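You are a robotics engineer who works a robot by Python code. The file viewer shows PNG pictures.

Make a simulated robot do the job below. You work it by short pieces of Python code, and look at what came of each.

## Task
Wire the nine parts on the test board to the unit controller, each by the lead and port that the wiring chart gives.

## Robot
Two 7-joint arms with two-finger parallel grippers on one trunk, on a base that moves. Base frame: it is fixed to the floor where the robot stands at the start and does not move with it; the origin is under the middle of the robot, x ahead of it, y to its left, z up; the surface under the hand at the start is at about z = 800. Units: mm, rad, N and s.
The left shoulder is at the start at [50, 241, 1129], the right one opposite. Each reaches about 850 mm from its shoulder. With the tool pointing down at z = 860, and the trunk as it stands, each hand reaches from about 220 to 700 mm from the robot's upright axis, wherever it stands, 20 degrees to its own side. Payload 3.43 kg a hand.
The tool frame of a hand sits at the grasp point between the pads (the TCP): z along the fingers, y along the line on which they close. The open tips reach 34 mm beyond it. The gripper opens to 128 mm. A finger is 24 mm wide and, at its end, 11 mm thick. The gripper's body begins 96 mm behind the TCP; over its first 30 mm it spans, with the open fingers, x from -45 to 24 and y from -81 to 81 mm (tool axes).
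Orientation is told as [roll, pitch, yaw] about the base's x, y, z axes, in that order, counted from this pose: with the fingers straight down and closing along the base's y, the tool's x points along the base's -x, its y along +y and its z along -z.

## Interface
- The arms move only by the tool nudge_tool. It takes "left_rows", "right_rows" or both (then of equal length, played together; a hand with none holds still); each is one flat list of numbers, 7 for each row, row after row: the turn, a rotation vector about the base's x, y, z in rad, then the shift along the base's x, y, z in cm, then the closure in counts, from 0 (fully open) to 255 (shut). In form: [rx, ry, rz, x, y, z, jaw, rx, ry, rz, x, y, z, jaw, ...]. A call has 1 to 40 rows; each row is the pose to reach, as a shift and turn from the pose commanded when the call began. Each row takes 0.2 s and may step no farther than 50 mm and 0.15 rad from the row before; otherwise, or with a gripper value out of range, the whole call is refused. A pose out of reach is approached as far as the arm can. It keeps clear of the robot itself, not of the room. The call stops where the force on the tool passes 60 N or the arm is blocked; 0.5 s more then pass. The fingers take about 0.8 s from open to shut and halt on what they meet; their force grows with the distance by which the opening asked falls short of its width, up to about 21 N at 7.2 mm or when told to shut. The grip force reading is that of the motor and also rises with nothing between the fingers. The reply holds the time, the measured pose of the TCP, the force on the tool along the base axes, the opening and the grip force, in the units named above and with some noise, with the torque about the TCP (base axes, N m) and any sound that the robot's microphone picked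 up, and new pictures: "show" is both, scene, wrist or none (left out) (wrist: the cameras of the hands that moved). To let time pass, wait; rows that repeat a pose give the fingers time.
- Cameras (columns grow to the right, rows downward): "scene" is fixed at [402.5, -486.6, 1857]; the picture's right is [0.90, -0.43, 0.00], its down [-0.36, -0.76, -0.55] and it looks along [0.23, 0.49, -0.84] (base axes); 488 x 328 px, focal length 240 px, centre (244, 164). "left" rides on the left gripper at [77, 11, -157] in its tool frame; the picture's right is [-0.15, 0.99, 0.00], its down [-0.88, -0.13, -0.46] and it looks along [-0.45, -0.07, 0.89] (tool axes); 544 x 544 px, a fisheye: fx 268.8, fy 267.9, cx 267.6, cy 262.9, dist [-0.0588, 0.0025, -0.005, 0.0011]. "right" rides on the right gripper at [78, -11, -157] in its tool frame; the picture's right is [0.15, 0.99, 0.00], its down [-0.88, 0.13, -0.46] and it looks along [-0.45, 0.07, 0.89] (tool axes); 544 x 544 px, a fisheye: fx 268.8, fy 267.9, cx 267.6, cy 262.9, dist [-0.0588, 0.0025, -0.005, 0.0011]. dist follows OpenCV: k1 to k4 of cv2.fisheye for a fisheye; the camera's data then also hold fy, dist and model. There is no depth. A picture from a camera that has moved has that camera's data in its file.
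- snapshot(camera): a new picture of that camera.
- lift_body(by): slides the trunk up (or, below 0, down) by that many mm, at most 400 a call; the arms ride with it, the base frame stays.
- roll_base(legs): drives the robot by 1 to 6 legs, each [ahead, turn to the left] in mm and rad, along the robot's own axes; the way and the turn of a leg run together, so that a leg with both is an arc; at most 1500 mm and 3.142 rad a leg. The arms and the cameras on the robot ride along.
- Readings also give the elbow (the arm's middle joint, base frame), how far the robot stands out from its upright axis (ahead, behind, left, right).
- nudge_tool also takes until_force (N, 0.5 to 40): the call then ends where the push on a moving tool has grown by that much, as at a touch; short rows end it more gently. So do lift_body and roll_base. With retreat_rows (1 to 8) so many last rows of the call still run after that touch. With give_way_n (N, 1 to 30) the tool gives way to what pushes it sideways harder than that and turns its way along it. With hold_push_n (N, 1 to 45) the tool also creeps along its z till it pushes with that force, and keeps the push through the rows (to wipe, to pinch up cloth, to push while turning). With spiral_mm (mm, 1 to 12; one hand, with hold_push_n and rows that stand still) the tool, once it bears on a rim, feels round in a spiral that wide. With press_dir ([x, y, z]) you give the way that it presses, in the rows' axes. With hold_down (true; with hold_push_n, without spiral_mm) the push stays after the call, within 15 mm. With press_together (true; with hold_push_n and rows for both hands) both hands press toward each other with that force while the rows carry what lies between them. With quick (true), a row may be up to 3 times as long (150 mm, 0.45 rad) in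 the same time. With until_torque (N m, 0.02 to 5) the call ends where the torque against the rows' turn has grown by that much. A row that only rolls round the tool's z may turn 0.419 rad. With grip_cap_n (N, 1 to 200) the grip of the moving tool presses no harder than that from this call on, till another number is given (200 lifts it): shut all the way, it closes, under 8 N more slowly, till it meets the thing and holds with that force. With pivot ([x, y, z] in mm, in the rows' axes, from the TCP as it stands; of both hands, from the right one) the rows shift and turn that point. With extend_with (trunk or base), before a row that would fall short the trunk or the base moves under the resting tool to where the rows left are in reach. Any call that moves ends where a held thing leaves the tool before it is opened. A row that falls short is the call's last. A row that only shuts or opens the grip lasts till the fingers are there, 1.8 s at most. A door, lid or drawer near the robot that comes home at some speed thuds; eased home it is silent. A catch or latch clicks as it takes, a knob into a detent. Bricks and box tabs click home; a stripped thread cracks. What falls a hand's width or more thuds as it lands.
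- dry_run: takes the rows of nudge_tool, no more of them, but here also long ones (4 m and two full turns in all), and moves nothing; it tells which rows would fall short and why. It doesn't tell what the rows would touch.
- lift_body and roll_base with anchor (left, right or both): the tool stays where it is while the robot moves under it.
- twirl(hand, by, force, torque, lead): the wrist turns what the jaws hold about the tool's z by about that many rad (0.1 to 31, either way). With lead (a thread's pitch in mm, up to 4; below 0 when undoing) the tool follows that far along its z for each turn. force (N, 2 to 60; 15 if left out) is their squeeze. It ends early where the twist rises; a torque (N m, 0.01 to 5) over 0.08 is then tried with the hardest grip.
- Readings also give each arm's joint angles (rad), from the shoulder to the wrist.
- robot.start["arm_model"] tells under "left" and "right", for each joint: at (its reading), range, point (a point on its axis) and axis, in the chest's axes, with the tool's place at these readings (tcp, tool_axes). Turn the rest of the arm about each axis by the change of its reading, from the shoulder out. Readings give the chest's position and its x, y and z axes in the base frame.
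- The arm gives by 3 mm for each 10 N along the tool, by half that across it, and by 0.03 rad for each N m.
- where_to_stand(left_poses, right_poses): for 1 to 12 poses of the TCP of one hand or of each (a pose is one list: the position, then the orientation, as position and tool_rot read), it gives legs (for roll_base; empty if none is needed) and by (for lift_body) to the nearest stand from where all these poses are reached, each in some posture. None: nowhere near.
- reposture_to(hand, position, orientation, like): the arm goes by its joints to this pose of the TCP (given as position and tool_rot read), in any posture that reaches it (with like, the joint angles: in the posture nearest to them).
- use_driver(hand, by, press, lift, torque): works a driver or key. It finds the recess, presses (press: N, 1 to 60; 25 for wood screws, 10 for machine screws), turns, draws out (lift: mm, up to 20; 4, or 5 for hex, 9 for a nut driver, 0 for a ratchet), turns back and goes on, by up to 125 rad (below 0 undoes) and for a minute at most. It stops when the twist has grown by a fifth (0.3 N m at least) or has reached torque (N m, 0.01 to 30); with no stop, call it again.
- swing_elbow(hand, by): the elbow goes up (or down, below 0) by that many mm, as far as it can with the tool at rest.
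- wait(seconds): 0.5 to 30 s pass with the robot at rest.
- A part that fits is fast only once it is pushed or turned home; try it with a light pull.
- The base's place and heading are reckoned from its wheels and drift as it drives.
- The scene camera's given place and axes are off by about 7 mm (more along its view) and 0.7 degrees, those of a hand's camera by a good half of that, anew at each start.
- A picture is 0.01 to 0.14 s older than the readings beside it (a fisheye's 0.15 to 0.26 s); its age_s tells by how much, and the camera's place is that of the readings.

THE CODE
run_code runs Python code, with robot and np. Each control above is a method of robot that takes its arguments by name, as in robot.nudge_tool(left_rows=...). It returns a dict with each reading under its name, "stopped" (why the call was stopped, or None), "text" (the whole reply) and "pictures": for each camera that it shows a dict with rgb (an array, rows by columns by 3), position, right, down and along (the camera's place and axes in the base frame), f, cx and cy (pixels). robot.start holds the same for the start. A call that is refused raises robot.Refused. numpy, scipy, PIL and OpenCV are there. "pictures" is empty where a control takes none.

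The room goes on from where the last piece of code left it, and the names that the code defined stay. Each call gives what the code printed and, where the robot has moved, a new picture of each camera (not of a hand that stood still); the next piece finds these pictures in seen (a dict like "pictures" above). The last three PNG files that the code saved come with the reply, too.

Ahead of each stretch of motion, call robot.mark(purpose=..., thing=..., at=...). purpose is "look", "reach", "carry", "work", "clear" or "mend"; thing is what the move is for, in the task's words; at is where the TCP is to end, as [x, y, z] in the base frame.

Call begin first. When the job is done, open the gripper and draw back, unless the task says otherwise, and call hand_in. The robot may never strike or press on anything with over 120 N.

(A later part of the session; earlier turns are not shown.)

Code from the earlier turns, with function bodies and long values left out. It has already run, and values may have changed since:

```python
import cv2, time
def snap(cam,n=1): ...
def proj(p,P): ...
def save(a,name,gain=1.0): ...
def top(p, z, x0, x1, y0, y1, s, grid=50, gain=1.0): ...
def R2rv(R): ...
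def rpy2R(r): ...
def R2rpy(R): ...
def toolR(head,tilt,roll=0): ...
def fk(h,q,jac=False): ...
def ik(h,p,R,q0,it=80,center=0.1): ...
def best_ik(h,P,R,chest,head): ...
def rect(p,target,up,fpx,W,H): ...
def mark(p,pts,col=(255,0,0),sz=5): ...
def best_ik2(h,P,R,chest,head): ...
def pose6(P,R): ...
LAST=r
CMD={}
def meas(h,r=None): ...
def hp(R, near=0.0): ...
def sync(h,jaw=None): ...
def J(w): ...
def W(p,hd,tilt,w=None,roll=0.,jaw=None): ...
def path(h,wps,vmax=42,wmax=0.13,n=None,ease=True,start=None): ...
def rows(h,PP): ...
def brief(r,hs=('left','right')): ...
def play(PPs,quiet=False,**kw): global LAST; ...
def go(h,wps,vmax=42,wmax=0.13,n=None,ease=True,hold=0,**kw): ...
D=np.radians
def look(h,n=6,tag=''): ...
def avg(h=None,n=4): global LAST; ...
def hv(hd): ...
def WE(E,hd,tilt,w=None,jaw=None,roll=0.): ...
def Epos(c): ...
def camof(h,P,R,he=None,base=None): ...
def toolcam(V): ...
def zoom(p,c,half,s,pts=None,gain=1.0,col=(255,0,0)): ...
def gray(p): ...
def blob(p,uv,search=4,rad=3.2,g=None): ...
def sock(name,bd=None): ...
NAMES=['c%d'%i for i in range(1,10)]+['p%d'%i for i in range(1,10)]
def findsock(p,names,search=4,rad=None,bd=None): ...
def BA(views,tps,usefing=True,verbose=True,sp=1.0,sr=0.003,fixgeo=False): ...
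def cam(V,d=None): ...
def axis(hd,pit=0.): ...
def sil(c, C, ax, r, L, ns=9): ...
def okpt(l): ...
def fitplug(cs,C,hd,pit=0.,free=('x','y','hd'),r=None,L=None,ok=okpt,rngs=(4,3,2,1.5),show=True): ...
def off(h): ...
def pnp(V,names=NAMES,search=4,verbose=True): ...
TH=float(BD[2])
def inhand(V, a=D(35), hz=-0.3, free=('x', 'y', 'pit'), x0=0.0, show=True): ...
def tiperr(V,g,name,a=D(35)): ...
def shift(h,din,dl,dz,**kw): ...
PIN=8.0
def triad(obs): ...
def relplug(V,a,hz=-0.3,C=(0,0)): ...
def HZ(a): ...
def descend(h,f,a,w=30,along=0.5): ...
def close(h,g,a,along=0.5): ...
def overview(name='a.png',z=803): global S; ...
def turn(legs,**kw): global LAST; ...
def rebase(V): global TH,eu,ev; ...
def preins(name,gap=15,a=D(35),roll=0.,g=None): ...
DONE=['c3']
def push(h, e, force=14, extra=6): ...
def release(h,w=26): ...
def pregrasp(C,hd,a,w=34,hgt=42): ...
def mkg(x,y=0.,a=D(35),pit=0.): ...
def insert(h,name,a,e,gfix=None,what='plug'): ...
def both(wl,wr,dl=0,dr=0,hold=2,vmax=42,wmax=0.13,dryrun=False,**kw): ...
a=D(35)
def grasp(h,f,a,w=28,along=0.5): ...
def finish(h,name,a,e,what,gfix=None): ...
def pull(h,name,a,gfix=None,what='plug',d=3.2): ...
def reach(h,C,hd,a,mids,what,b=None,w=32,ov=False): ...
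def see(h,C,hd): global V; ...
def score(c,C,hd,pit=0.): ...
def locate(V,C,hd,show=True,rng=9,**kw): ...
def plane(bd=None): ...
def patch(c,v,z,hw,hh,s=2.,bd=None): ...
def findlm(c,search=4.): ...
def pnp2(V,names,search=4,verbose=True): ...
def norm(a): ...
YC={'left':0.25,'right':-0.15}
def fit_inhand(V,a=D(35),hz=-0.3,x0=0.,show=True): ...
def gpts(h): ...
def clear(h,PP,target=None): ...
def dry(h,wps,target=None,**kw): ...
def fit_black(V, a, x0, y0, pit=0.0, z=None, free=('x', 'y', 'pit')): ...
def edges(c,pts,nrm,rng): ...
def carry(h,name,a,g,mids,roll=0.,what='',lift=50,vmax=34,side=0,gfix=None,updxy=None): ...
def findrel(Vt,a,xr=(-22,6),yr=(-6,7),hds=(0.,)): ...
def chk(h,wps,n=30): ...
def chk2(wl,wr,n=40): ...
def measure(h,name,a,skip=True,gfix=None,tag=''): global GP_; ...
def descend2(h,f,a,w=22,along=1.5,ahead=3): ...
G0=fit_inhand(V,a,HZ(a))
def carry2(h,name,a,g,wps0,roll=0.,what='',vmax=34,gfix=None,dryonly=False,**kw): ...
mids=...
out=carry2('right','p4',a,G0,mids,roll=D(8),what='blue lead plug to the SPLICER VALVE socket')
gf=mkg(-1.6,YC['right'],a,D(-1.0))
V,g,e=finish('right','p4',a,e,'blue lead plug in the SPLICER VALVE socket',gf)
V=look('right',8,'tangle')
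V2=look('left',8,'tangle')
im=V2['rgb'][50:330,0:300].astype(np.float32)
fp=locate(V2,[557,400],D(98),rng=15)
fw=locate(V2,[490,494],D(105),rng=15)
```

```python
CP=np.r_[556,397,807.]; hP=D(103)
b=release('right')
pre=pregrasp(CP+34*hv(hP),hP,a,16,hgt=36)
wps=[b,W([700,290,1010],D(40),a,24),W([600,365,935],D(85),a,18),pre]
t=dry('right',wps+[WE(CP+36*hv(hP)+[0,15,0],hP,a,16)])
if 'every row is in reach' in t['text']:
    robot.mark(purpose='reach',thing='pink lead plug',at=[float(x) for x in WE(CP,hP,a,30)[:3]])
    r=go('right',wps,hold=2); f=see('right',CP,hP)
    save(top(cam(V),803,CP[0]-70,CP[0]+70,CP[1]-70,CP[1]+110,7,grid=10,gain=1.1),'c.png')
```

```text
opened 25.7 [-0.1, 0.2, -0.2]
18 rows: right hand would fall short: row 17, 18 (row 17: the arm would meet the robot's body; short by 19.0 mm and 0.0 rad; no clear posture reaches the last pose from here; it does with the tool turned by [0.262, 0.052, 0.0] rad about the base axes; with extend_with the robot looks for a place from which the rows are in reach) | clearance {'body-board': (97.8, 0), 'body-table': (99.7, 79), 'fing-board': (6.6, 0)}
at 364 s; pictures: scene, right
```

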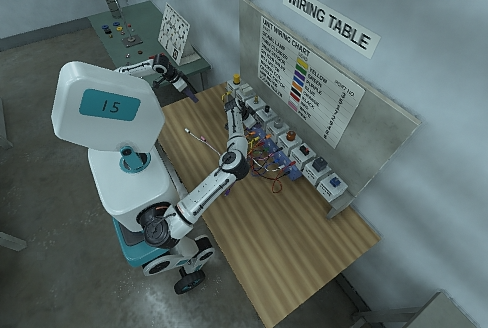

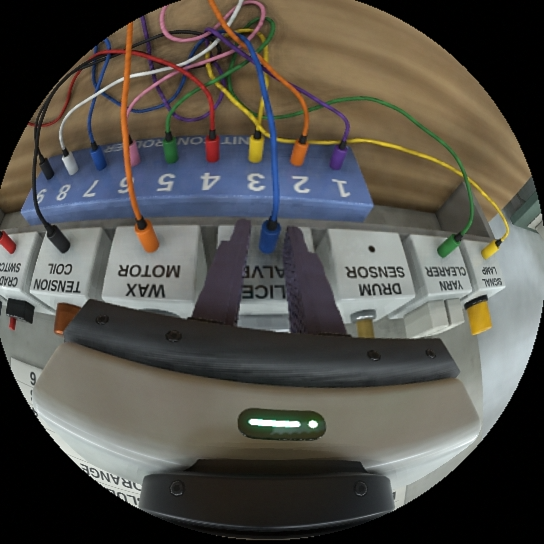

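```python
print({k:LAST[k] for k in LAST if 'base' in k or 'stands' in k or 'chest' in k})
B0=np.array(LAST['chest position'][:2])
def rot(w,phi):
    w=np.array(w,float).copy(); c,s=np.cos(-phi),np.sin(-phi); d=w[:2]-B0; w[:2]=B0+[c*d[0]-s*d[1],s*d[0]+c*d[1]]; w[3]-=phi; return w
CW=np.r_[490,494,807.]; hW=D(111); CU=np.r_[558,28,807.]; hU=D(212)
home=W([690,200,1020],D(30),a,24)
for phi in (0.2,0.3,0.4):
    print('--- phi',phi)
    tests={'pink+':[WE(CP+36*hv(hP)+[0,15,0],hP,a,16)],'white+':[WE(CW+[0,15,40],hW,a,30),WE(CW+[0,15,0],hW,a,30)],
      'p9':[W([700,-100,1000],TH,a,30),preins('p9',-25,a)],'p8':[preins('p8',-25,a)],'purple':[W([600,50,980],D(120),a,30),WE(CU,hU,a,30)],'p3':[preins('p3',-25,a,D(10))]}
    for k,w in tests.items(): print(k,chk('right',[home]+[rot(x,phi) for x in w])[:150])
```

```text
{'stands out': [657.0, 280.0, 610.0, 298.0], 'chest position': [191.9, 62.4, 1115.0], 'chest axes': [[0.992, 0.1266, 0.0001], [-0.1266, 0.992, -0.0001], [-0.0001, 0.0001, 1.0]]}
--- phi 0.2
pink+ every row is in reach
white+ right hand would fall short: row 27, 28, 29, 30 (row 27: the arm would meet the robot's body; short by 14.0 mm and 0.035 rad; no clear posture reaches
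p9 every row is in reach
p8 every row is in reach
purple every row is in reach
p3 every row is in reach
--- phi 0.3
pink+ every row is in reach
white+ every row is in reach
p9 every row is in reach
p8 every row is in reach
purple every row is in reach
p3 every row is in reach
--- phi 0.4
pink+ every row is in reach
white+ every row is in reach
p9 right hand would fall short: row 17, 18, 19, 20, 21, 22, 23 (row 17: joint 4 at its end (1 is at the shoulder); short by 10.0 mm and 0.017 rad; anothe
p8 every row is in reach
purple every row is in reach
p3 every row is in reach
at 364 s; pictures: scene
```

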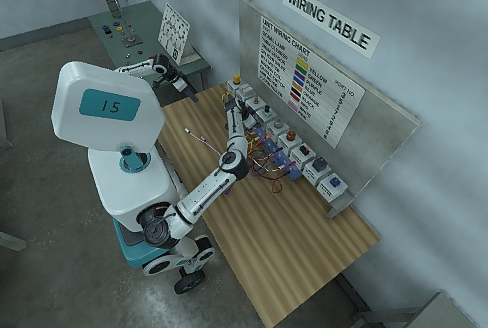

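```python
S=snap('scene',4); save(top(S,800,-400,1000,-600,1500,0.6,grid=200,gain=1.3),'a.png'); print(LAST['left_elbow'],meas('left')[0])
print(LAST.keys())
```

```text
[217.9, 618.9, 1137.2] [ 560.   500.  1038.5]
dict_keys(['stopped', 'text', 'time_s', 'left_position', 'left_tool_rot', 'left_force', 'left_mean force', 'left_torque', 'left_grip_width', 'left_gripper_force', 'left_joint angles', 'left_elbow', 'right_position', 'right_tool_rot', 'right_force', 'right_mean force', 'right_torque', 'right_grip_width', 'right_gripper_force', 'right_joint angles', 'right_elbow', "right joints allow a turn about the tool's z of", 'trunk travel left (down, up)', 'robot x, y, heading', 'stands out', 'chest position', 'chest axes', 'stops so far', 'pictures'])
at 364 s; pictures: a.png
```

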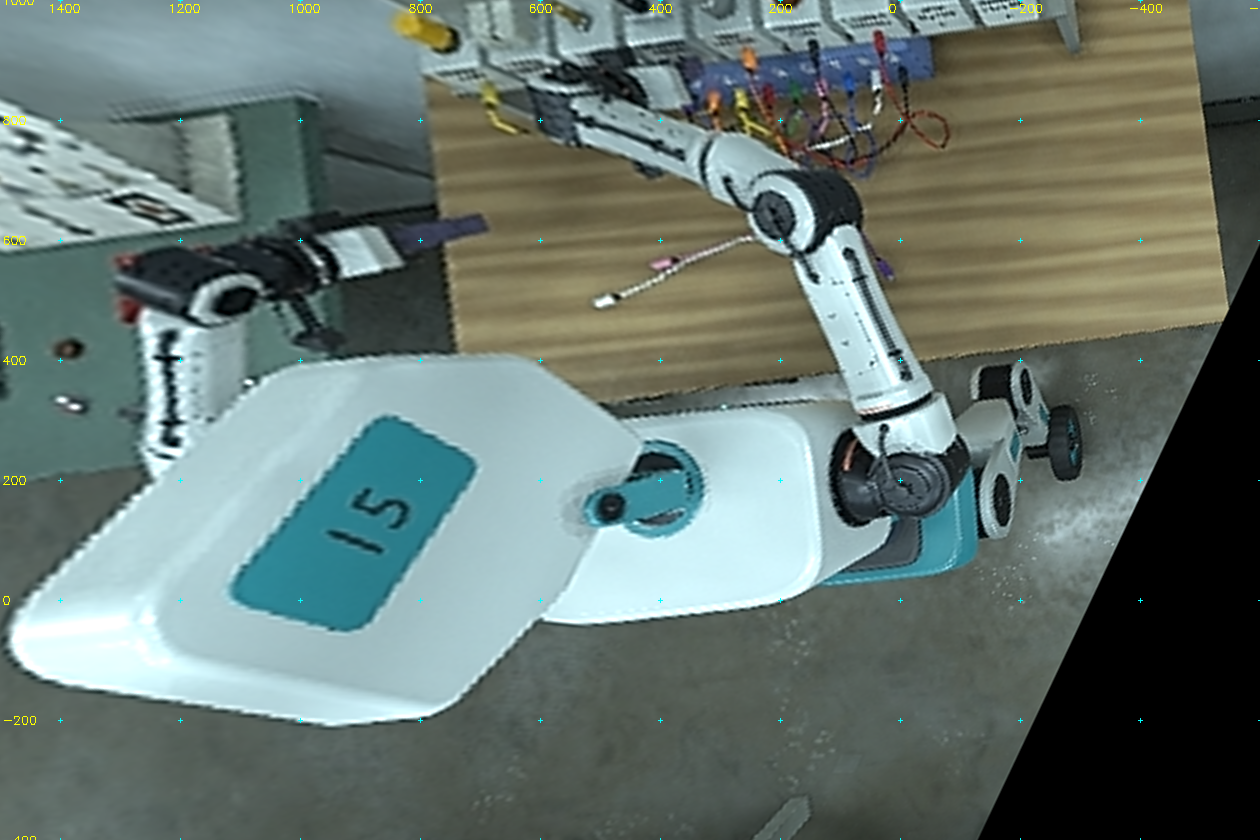

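```python
wps=[b,W([690,215,1015],D(22),a,18)]
t=dry('right',wps)
robot.mark(purpose='clear',thing='draw back from the blue plug',at=[690.,215.,1015.])
r=go('right',wps,quiet=True)
robot.mark(purpose='reach',thing='pink lead plug (turn the base to bring it into reach)',at=[622.,355.,1015.])
r=turn([[0,0.3]])
V=look('right',6,'afterturn'); pnp2(V,[n for n in NAMES if n not in DONE],search=7)
V2=look('left',6,'afterturn')
c=cam(V); im=V['rgb'].copy().astype(np.uint8)
for n in NAMES: cv2.circle(im,tuple(int(round(x)) for x in proj(c,sock(n))),1,(255,0,0),-1)
save(cv2.resize(im,None,fx=2,fy=2,interpolation=cv2.INTER_CUBIC),'b.png')
```

```text
6 rows: every row is in reach | clearance {'body-board': (94.8, 0), 'body-table': (234.9, 0), 'fing-board': (3.6, 0)}
t=367.5 stopped=None
 left p=[ 409.5  591.4 1037.6] T=[ 492.1  524.7 1037.6] err=[0. 0. 0.] hd=27.8 tilt=25.0 roll=-0.2 F=[-0.4, 0.3, 0.0] M=[-0.01, 0.0, -0.02] w=31.7 g=0.1
   q=[2.051, 1.471, -1.583, 2.117, 1.58, -1.607, 0.691] elbow=[46.2, 599.6, 1139.6]
 right p=[ 622.7  360.  1014.5] T=[ 668.9  264.4 1014.5] err=[0. 0. 0.] hd=39.8 tilt=35.0 roll=0.0 F=[0.5, -0.4, 0.0] M=[0.02, 0.01, -0.01] w=18.2 g=0.1
   q=[2.032, 0.058, -1.78, 1.595, 1.429, -1.213, 1.354] elbow=[593.1, -15.4, 1248.4]
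 chest=[192.2, 62.2, 1115.7] stops so far: 1
[193.2, 61.9, 0.441]
dv [-1.6406 -0.4542  0.2565 -0.0019 -0.0004 -0.0029] {'p3': [-0.0, 0.02], 'd1': [-0.94, -0.24], 'd2': [0.28, 0.22], 'd3': [0.05, 0.12], 'd4': [0.08, -0.01], 'l4': [0.21, -0.04], 'd5': [-0.09, -0.05], 'l5': [-0.01, -0.08], 'd6': [-0.35, -0.08]}
at 367 s; pictures: scene, right, left, b.png
```

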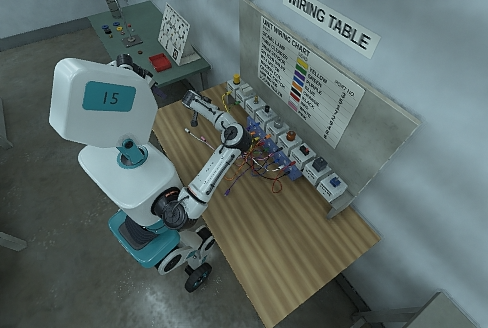

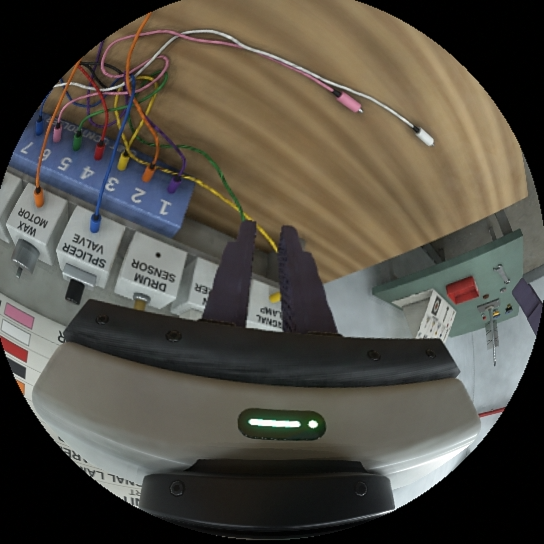

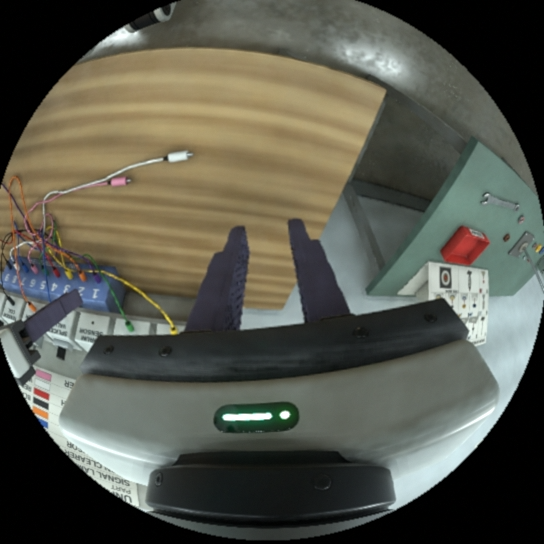

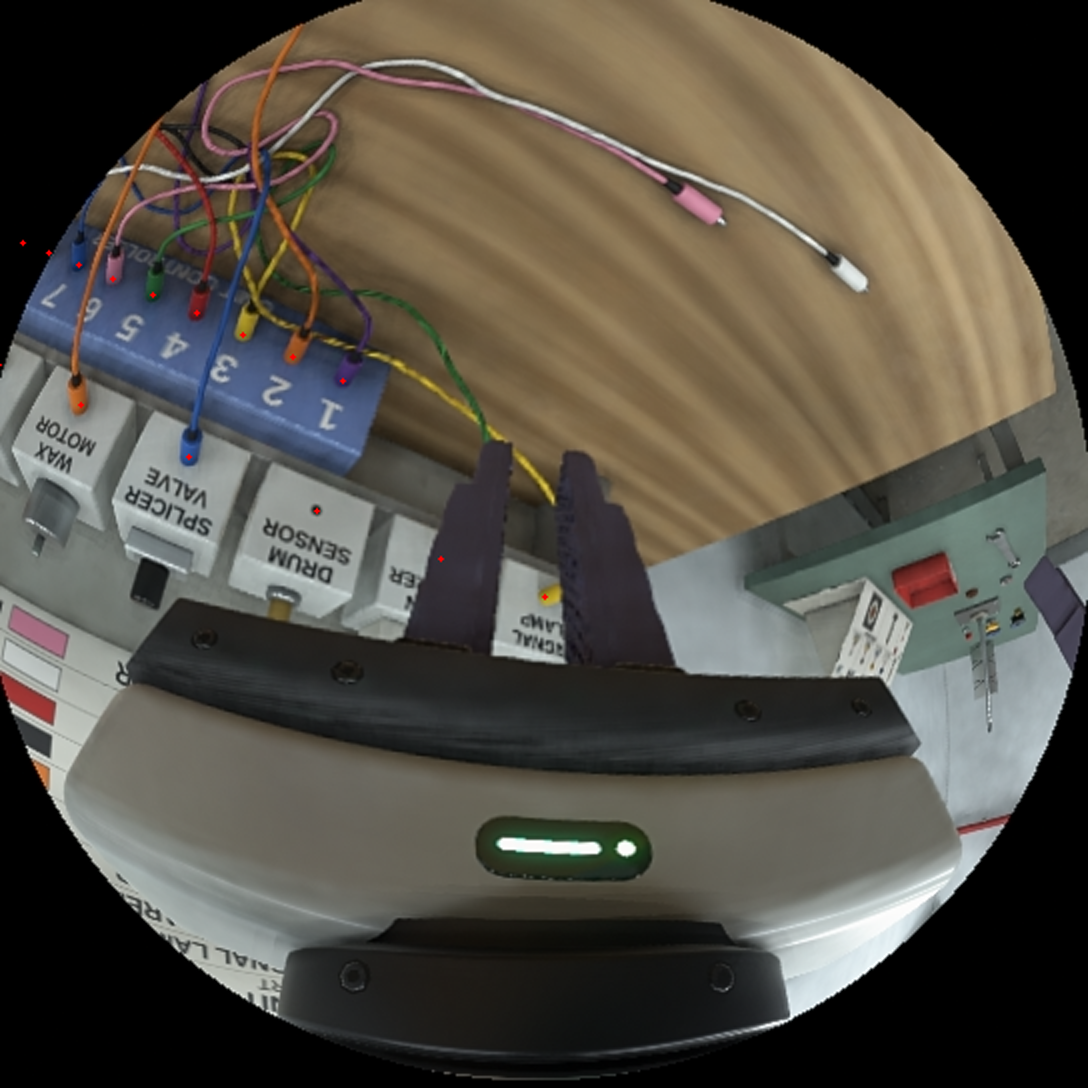

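```python
V['dv']=np.zeros(6); fp=locate(V,CP,hP); fw=locate(V,CW,hW)
CP=fp['C'].copy(); hP=D(103)
pre=pregrasp(CP+34*hv(hP),hP,a,16,hgt=36)
wps=[W([580,395,935],D(82),a,17),pre]
t=dry('right',wps+[WE(CP+36*hv(hP)+[0,15,0],hP,a,16)])
if 'every row is in reach' in t['text']:
    robot.mark(purpose='reach',thing='pink lead plug',at=[float(x) for x in WE(CP,hP,a,30)[:3]])
    r=go('right',wps,hold=2); f=see('right',CP,hP)
    save(top(cam(V),803,CP[0]-70,CP[0]+70,CP[1]-70,CP[1]+110,7,grid=10,gain=1.1),'c.png')
```

```text
{'x': 555.47, 'y': 400.4, 'z': 807.0, 'hd': 108.31, 'pit': 0.0, 'r': 7.0, 'L': 26.6, 'rms': 0.39}
{'x': 490.08, 'y': 495.75, 'z': 807.0, 'hd': 111.23, 'pit': 0.0, 'r': 7.0, 'L': 26.6, 'rms': 0.24}
12 rows: every row is in reach | clearance {'body-board': (161.5, 79), 'body-table': (99.7, 79), 'fing-board': (157.0, 0)}
t=370.1 stopped=None
 right p=[556.2 401.6 870.2] T=[609.3 315.3 870.2] err=[ 0.8  0.7 -0.7] hd=103.1 tilt=35.1 roll=-0.2 F=[1.0, 0.7, 0.7] M=[0.0, 0.01, 0.01] w=16.1 g=0.2
   q=[1.585, 0.131, -1.765, 1.484, 1.609, -0.77, -0.019] elbow=[630.9, -21.3, 1120.3]
 chest=[192.8, 62.7, 1118.2] left_mean force: [-0.37, -0.73, 0.02] | right_mean force: [-0.18, -0.01, 0.38] | right joints allow a turn about the tool's z of: [3.665, -2.967] | stops so far: 1
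{'x': 553.67, 'y': 401.26, 'z': 807.0, 'hd': 106.08, 'pit': 0.0, 'r': 7.0, 'L': 26.6, 'rms': 0.46}
at 370 s; pictures: scene, right, b.png, a.png, c.png
```

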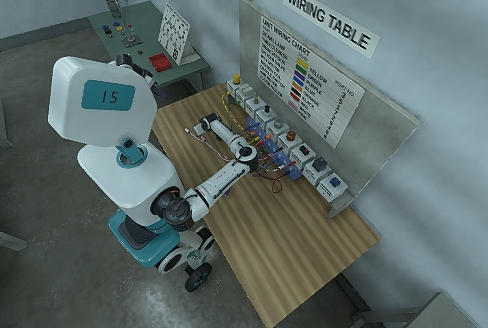

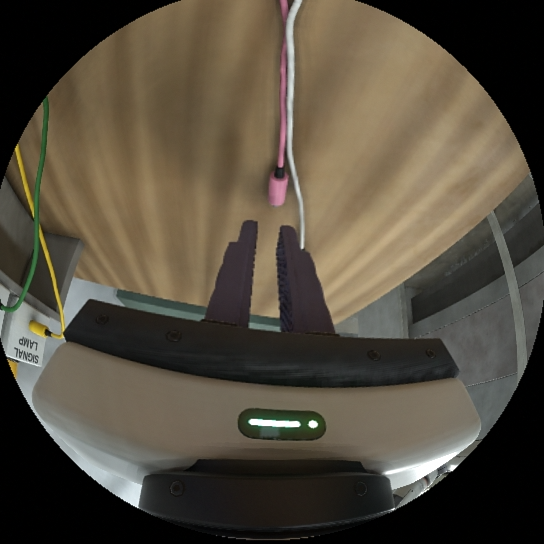

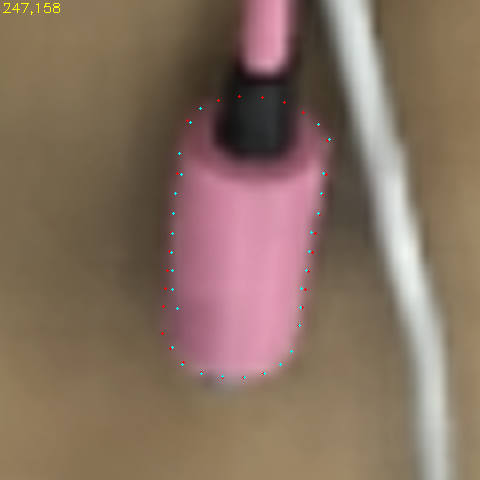

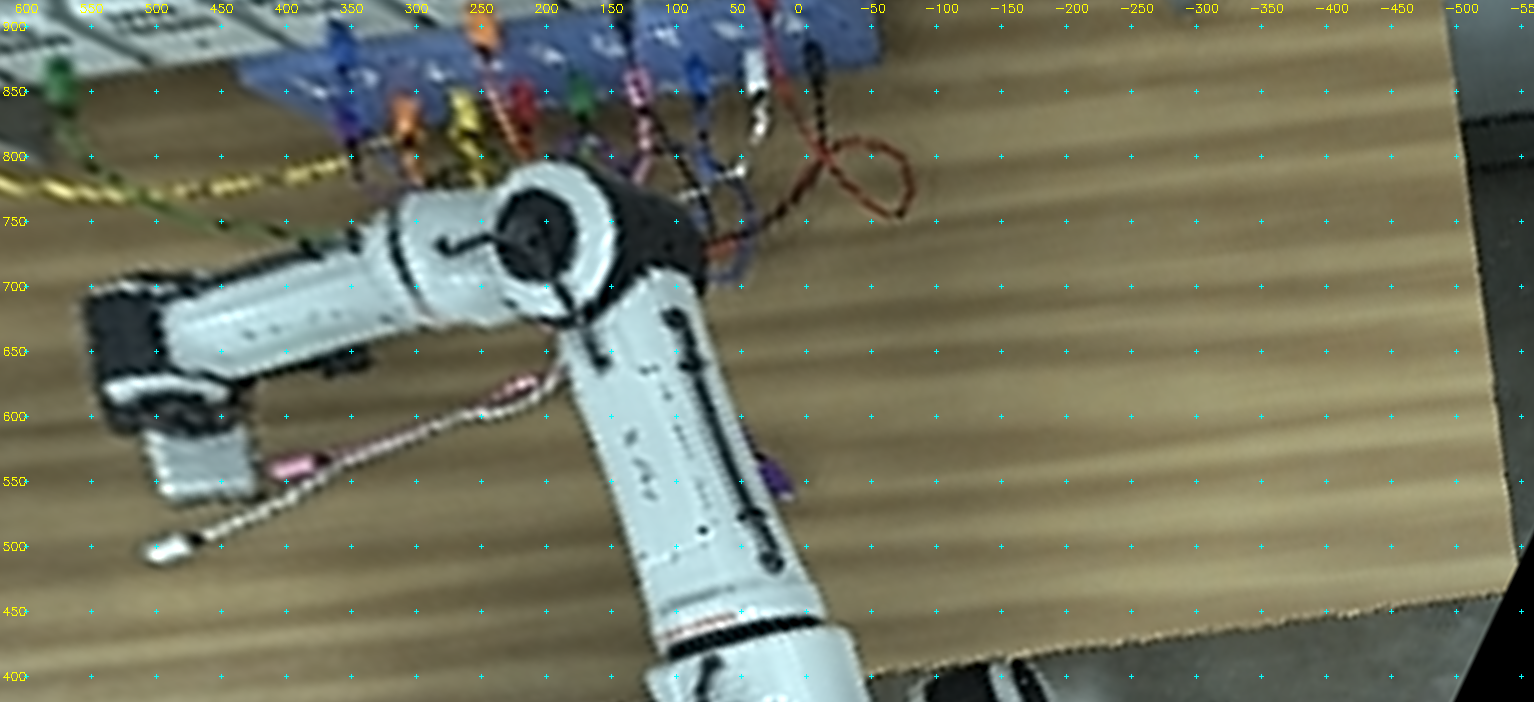

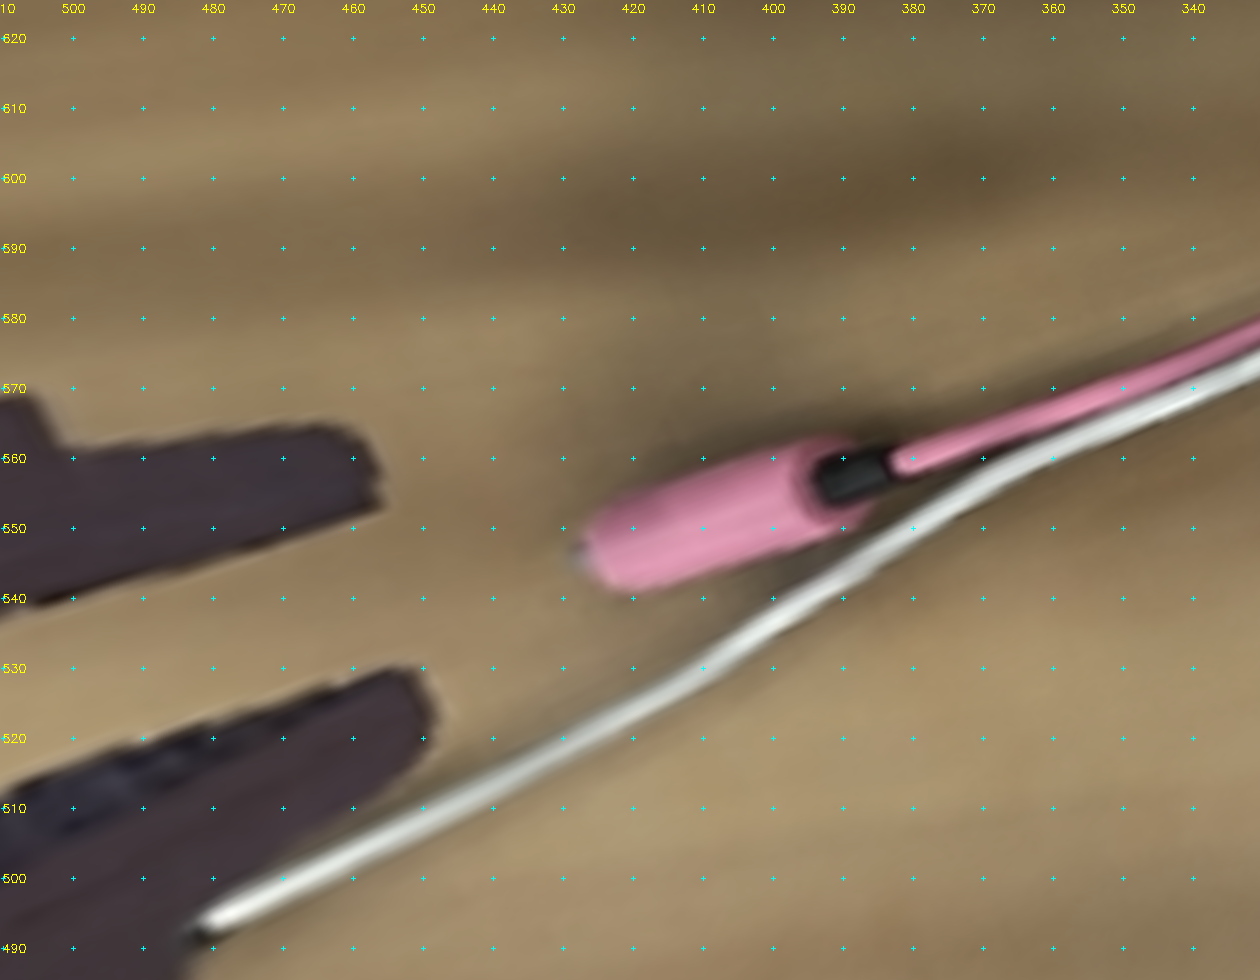

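```python
hd=f['hd']; C=f['C'].copy(); n_=hv(hd+np.pi/2)
E0=np.r_[C[:2],807.2]+35*hv(hd)-2*n_
robot.mark(purpose='work',thing='push the white lead away from the pink plug',at=[float(x) for x in WE(E0,hd,a,14)[:3]])
PP=path('right',[WE(E0+[0,0,14],hd,a,13),WE(E0,hd,a,13)],vmax=12)
o=[WE(E0+k*n_,hd,a,w_) for k,w_ in ((0,13),(1,30),(3,48),(5,60),(5,60))]
r=play({'right':np.vstack([PP,o])})
V=look('right',4,'aside'); f=locate(V,C,hd,rng=4)
save(top(cam(V),803,CP[0]-90,CP[0]+50,CP[1]-70,CP[1]+110,7,grid=10,gain=1.1),'c.png')
```

```text
t=372.8 stopped=None
 right p=[549.1 414.7 834.7] T=[604.2 329.3 834.7] err=[ 2.6 -0.6 -0.4] hd=105.9 tilt=34.9 roll=-0.1 F=[0.9, 0.3, 0.2] M=[0.04, -0.01, 0.02] w=59.6 g=0.1
   q=[1.497, 0.072, -1.77, 1.389, 1.604, -0.749, -0.12] elbow=[621.2, -5.9, 1094.3]
 chest=[192.7, 62.6, 1118.2] right joints allow a turn about the tool's z of: [3.142, -2.793] | stops so far: 1
{'x': 554.41, 'y': 400.39, 'z': 807.0, 'hd': 106.38, 'pit': 0.0, 'r': 7.0, 'L': 26.6, 'rms': 0.46}
at 373 s; pictures: scene, right, c.png
```

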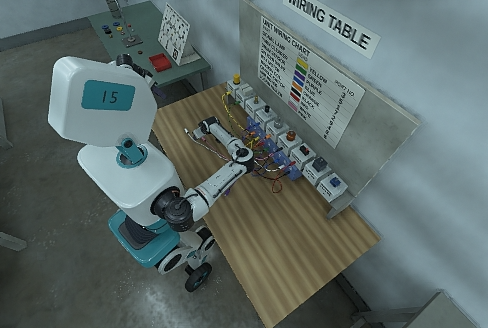

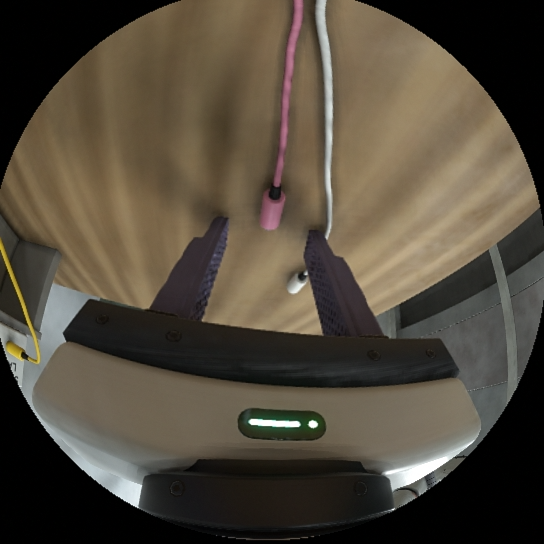

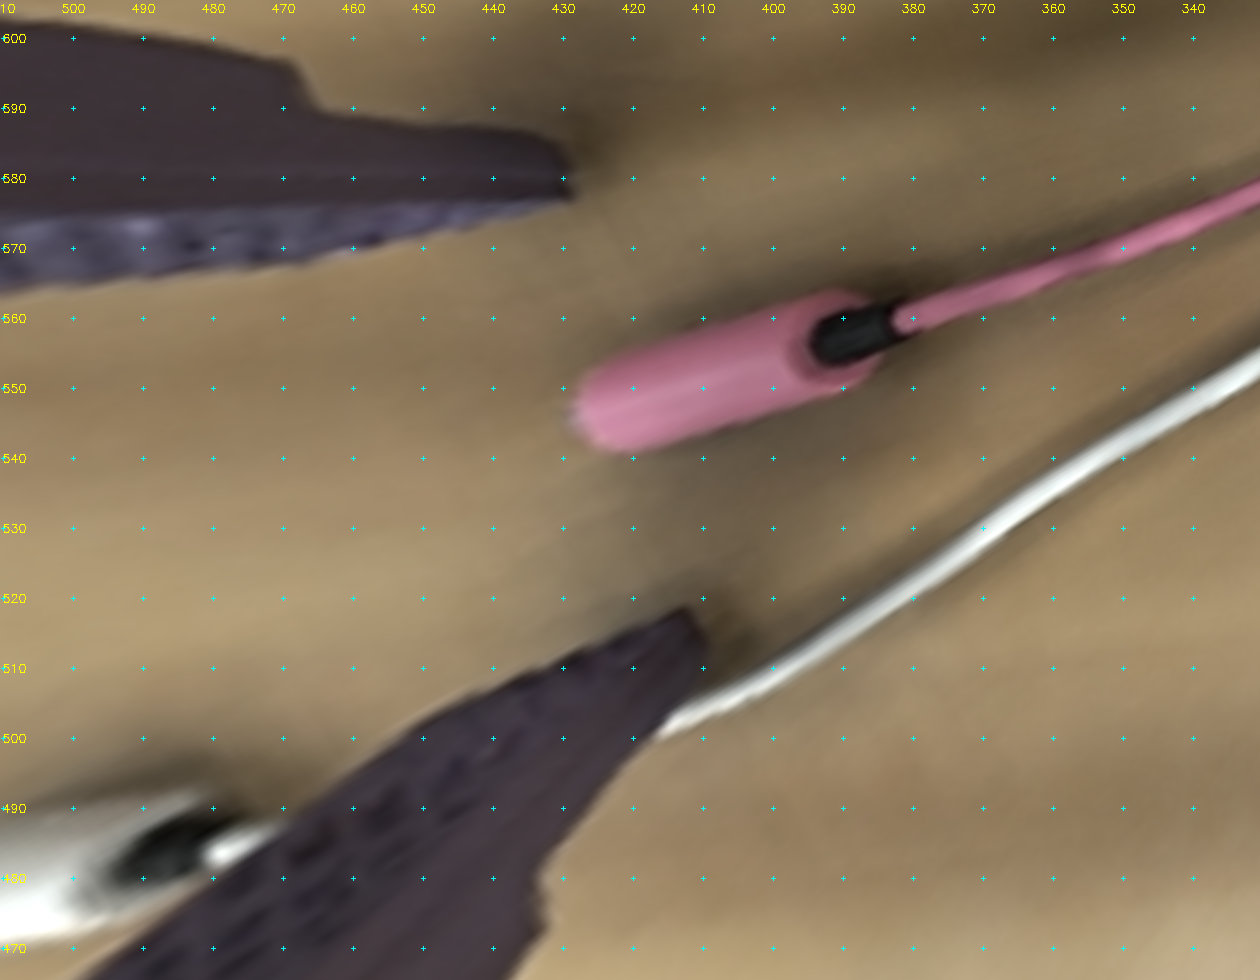

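```python
hd=f['hd']; C=f['C'].copy(); Eg=np.r_[C[:2],807.6]+0.5*hv(hd)
robot.mark(purpose='reach',thing='pink lead plug',at=[float(x) for x in WE(Eg,hd,a,28)[:3]])
go('right',[WE(Eg+[0,0,1.5]+16*hv(hd),hd,a,40),WE(Eg+[0,0,1.5],hd,a,28)],vmax=12,quiet=True)
c0=CMD['right'].copy()
r=play({'right':np.array([c0+np.r_[0,0,-0.7*k,0,0,0,0] for k in range(1,8)])},until_force=1.5); CMD['right'][3:6]=c0[3:6]
Vt=look('right',4,'touch'); g=findrel(Vt,a,(-7,6),(-4,5)); print('E',np.round(Epos(CMD['right']),1),'aim',np.round(Eg,1)); save(g['im'],'b.png',1.0)
```

```text
t=376.8 stopped=stopped in row 6 (right hand): the force on the tool changed by as much as was asked; the commanded pose now lies on the row's line, as far along as the tool got
 right p=[559.6 382.1 835.2] T=[609.8 295.6 835.2] err=[-0.2 -0.1  3.1] hd=106.3 tilt=35.2 roll=0.0 F=[0.9, 0.8, -0.1] M=[-0.01, 0.01, 0.0] w=27.6 g=0.0
   q=[1.527, 0.185, -1.794, 1.508, 1.613, -0.728, -0.124] elbow=[634.7, -38.3, 1099.5]
 chest=[192.8, 63.6, 1116.6] right joints allow a turn about the tool's z of: [3.142, -2.793] | stops so far: 1 | stopped in row 6 (right hand): the force on the tool changed by as much as was asked; the commanded pose now lies on the row's line, as far along as the tool got
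{'x': 1.81, 'y': 0.97, 'z': -0.28, 'hd': 0.64, 'pit': 0.0, 'r': 7.0, 'L': 26.6, 'rms': 0.33}
E [554.1 400.8 807.3] aim [554.3 400.9 807.6]
at 377 s; pictures: scene, right, b.png
```

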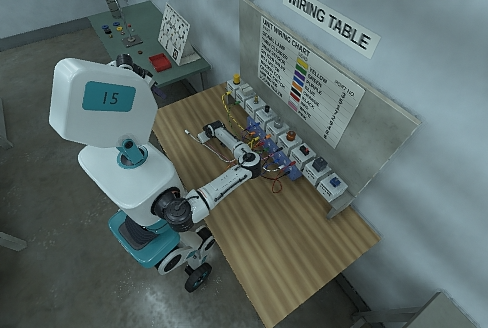

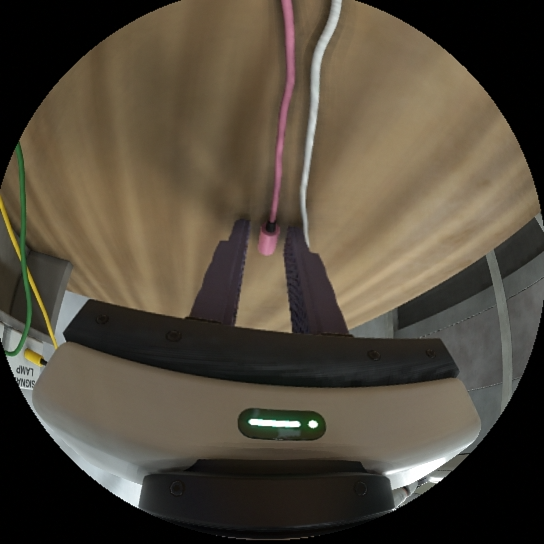

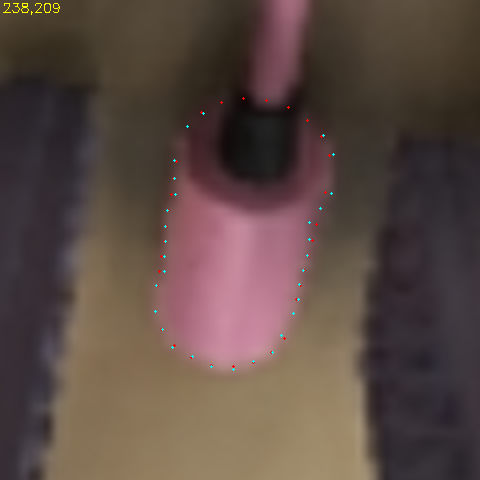

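```python
Vg,G0=close('right',g,a,along=-0.3); save(G0['im'],'b.png',1.0)
c0=CMD['right'].copy(); up=c0.copy(); up[:3]+=[-2,-10,45]
mids=[up,WE([545,290,900],D(86),D(32),jaw=255),WE([575,120,930],D(55),D(25),jaw=255),WE([670,-40,950],D(25),D(22),jaw=255),WE([750,-150,960],D(10),D(28),jaw=255)]
carry2('right','p9',a,G0,mids,dryonly=True)
carry2('right','p9',a,G0,[up]+[m+np.r_[-20,0,10,0,0,0,0] for m in mids[1:]],dryonly=True)
```

```text
t=377.8 stopped=None
 right p=[559.4 382.6 834.3] T=[609.6 296.1 834.3] err=[ 0.2 -0.9 -0.9] hd=106.3 tilt=35.2 roll=0.0 F=[0.2, -1.0, 1.9] M=[-0.03, 0.02, -0.02] w=13.0 g=21.4
   q=[1.527, 0.182, -1.792, 1.504, 1.613, -0.728, -0.124] elbow=[636.2, -36.9, 1097.7]
 chest=[192.7, 63.5, 1116.6] left_mean force: [-0.33, -0.17, 0.37] | right_mean force: [0.0, -1.5, 2.39] | right joints allow a turn about the tool's z of: [3.142, -2.793] | stops so far: 1
in hand {'x': 0.17, 'y': -0.06, 'z': -0.28, 'hd': 0.0, 'pit': 0.5, 'rms': 0.23} tip [22.17 -0.06 -0.09]
27 rows: every row is in reach | clearance {'body-board': (86.5, 79), 'body-table': (110.7, 0), 'fing-board': (-4.7, 79)}
28 rows: right hand would fall short: row 12, 13, 14, 15 (row 12: joint 4 at its end (1 is at the shoulder); short by 8.0 mm and 0.017 rad; another posture of the arm reaches the last pose; with extend_with the robot looks for a place from which the rows are in reach) | clearance {'body-board': (86.5, 79), 'body-table': (110.9, 0), 'fing-board': (-4.7, 79)}
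at 378 s; pictures: scene, right, b.png
```

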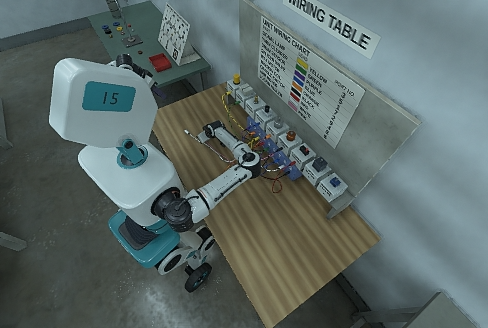

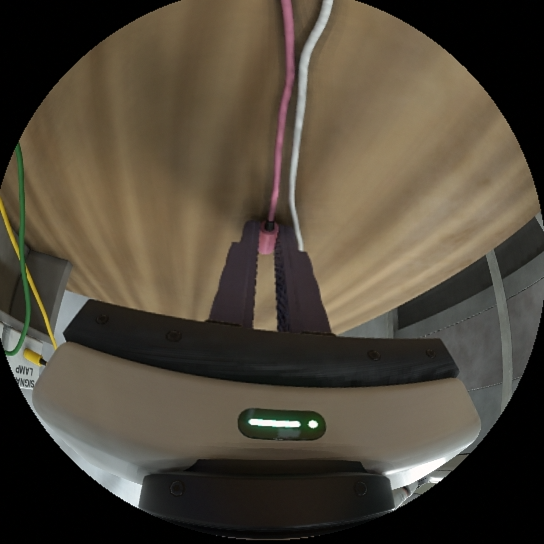

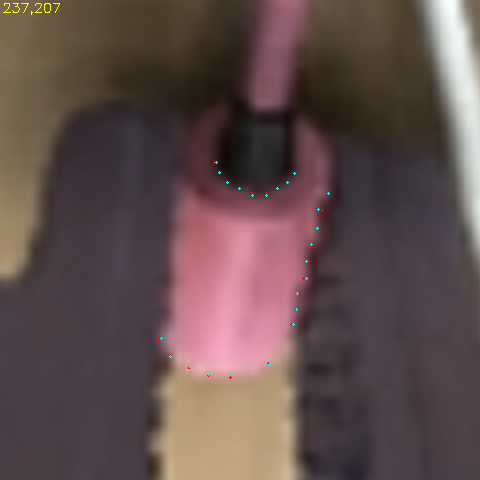

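```python
mids=[up,WE([550,290,900],D(86),D(32),jaw=255),WE([590,120,930],D(55),D(24),jaw=255),WE([685,-35,950],D(25),D(21),jaw=255),WE([742,-130,958],D(12),D(26),jaw=255)]
t=dry('right',mids,vmax=34)
if 'every row is in reach' in t['text']:
    robot.mark(purpose='carry',thing='pink lead plug to the BOBBIN FEELER socket',at=[float(x) for x in preins('p9',-PIN,a,0)[:3]])
    r=go('right',mids,vmax=34,hold=2)
    if 'out of reach' in r['text']: sync('right',255)
    overview(); V2=look('left',8,'tangle')
    im=V2['rgb'][120:330,0:220].astype(np.float32)
    save(np.clip(cv2.resize(im,None,fx=5,fy=5,interpolation=cv2.INTER_CUBIC)*1.2,0,255).astype(np.uint8),'b.png')
```

```text
21 rows: every row is in reach | clearance {'body-board': (156.0, 0), 'body-table': (108.0, 0), 'fing-board': (133.1, 79)}
t=382.5 stopped=None
 right p=[ 727.3 -133.1  987.8] T=[ 699.8 -238.7  987.8] err=[-0.1 -0.  -0.8] hd=12.1 tilt=25.9 roll=-0.3 F=[-0.3, 1.5, -0.3] M=[0.04, -0.02, -0.02] w=13.1 g=20.7
   q=[2.112, 1.58, -1.789, 2.25, 1.417, -1.545, 0.883] elbow=[486.6, -406.9, 1124.7]
 chest=[192.9, 63.6, 1117.8] left_mean force: [0.02, -0.28, -0.21] | right_mean force: [0.15, 0.1, -0.15] | right joints allow a turn about the tool's z of: [2.094, -3.84] | stops so far: 1
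at 383 s; pictures: scene, right, a.png, b.png
```

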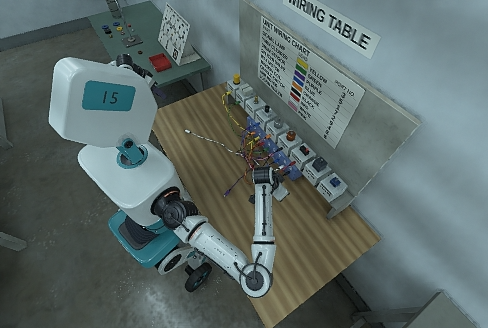

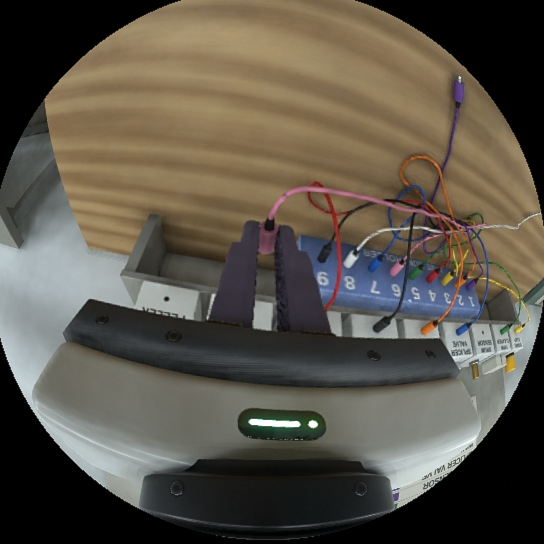

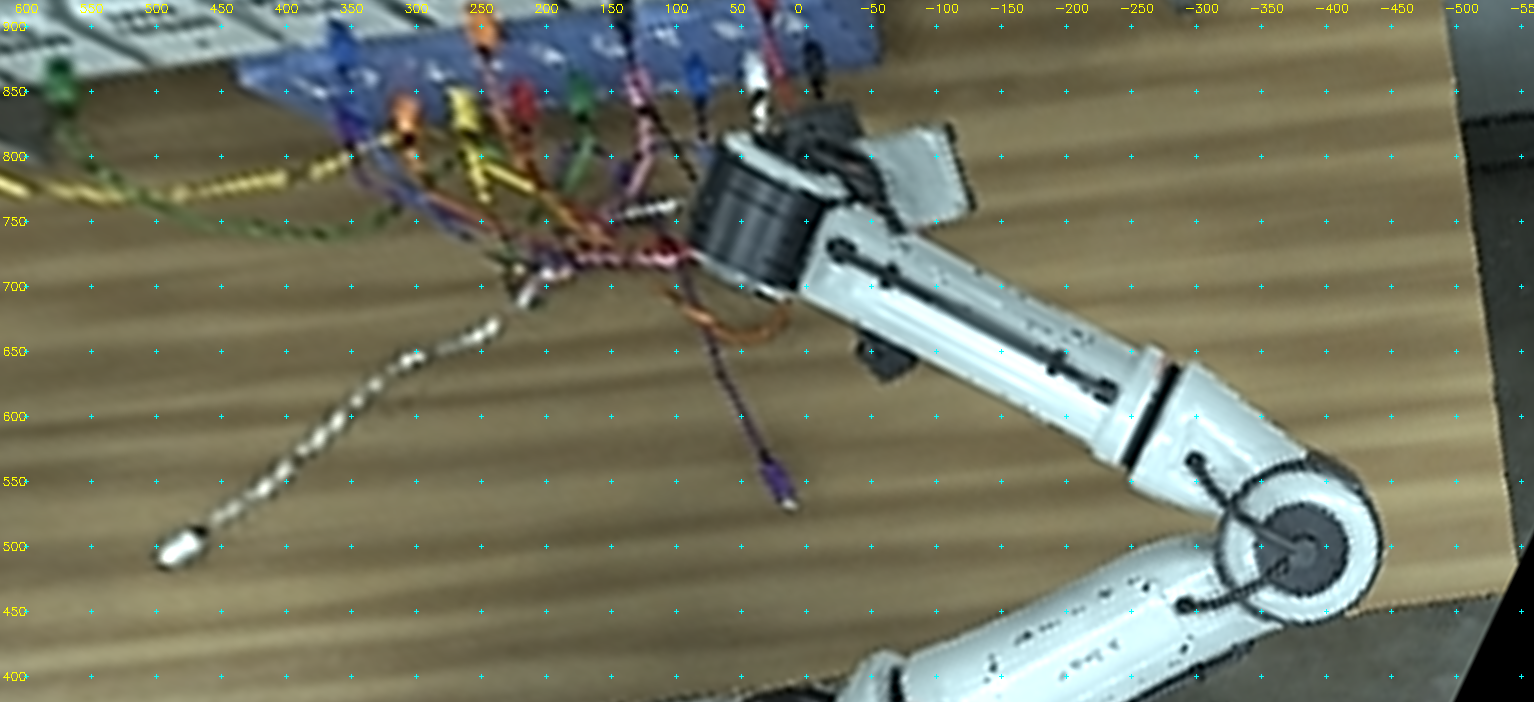

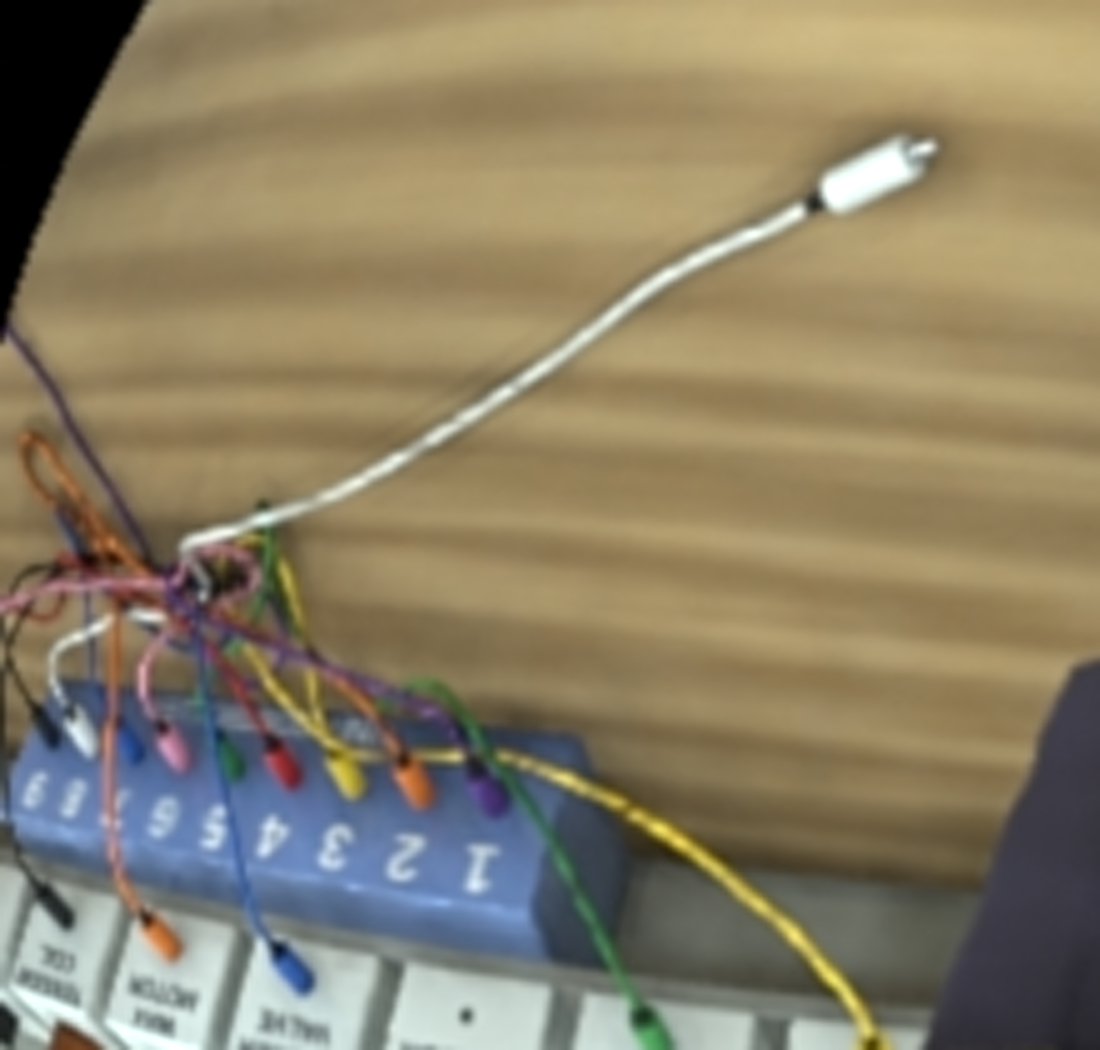

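```python
V=look('right',10,'tangle')
im=V['rgb'][140:345,340:544].astype(np.float32)
save(np.clip(cv2.resize(im,None,fx=6,fy=6,interpolation=cv2.INTER_CUBIC)*1.45,0,255).astype(np.uint8),'b.png')
V2=look('left',12,'tangle'); im=V2['rgb'][200:290,0:100].astype(np.float32)
save(np.clip(cv2.resize(im,None,fx=10,fy=10,interpolation=cv2.INTER_CUBIC)*1.3,0,255).astype(np.uint8),'c.png')
```

```text
at 383 s; pictures: b.png, c.png
```

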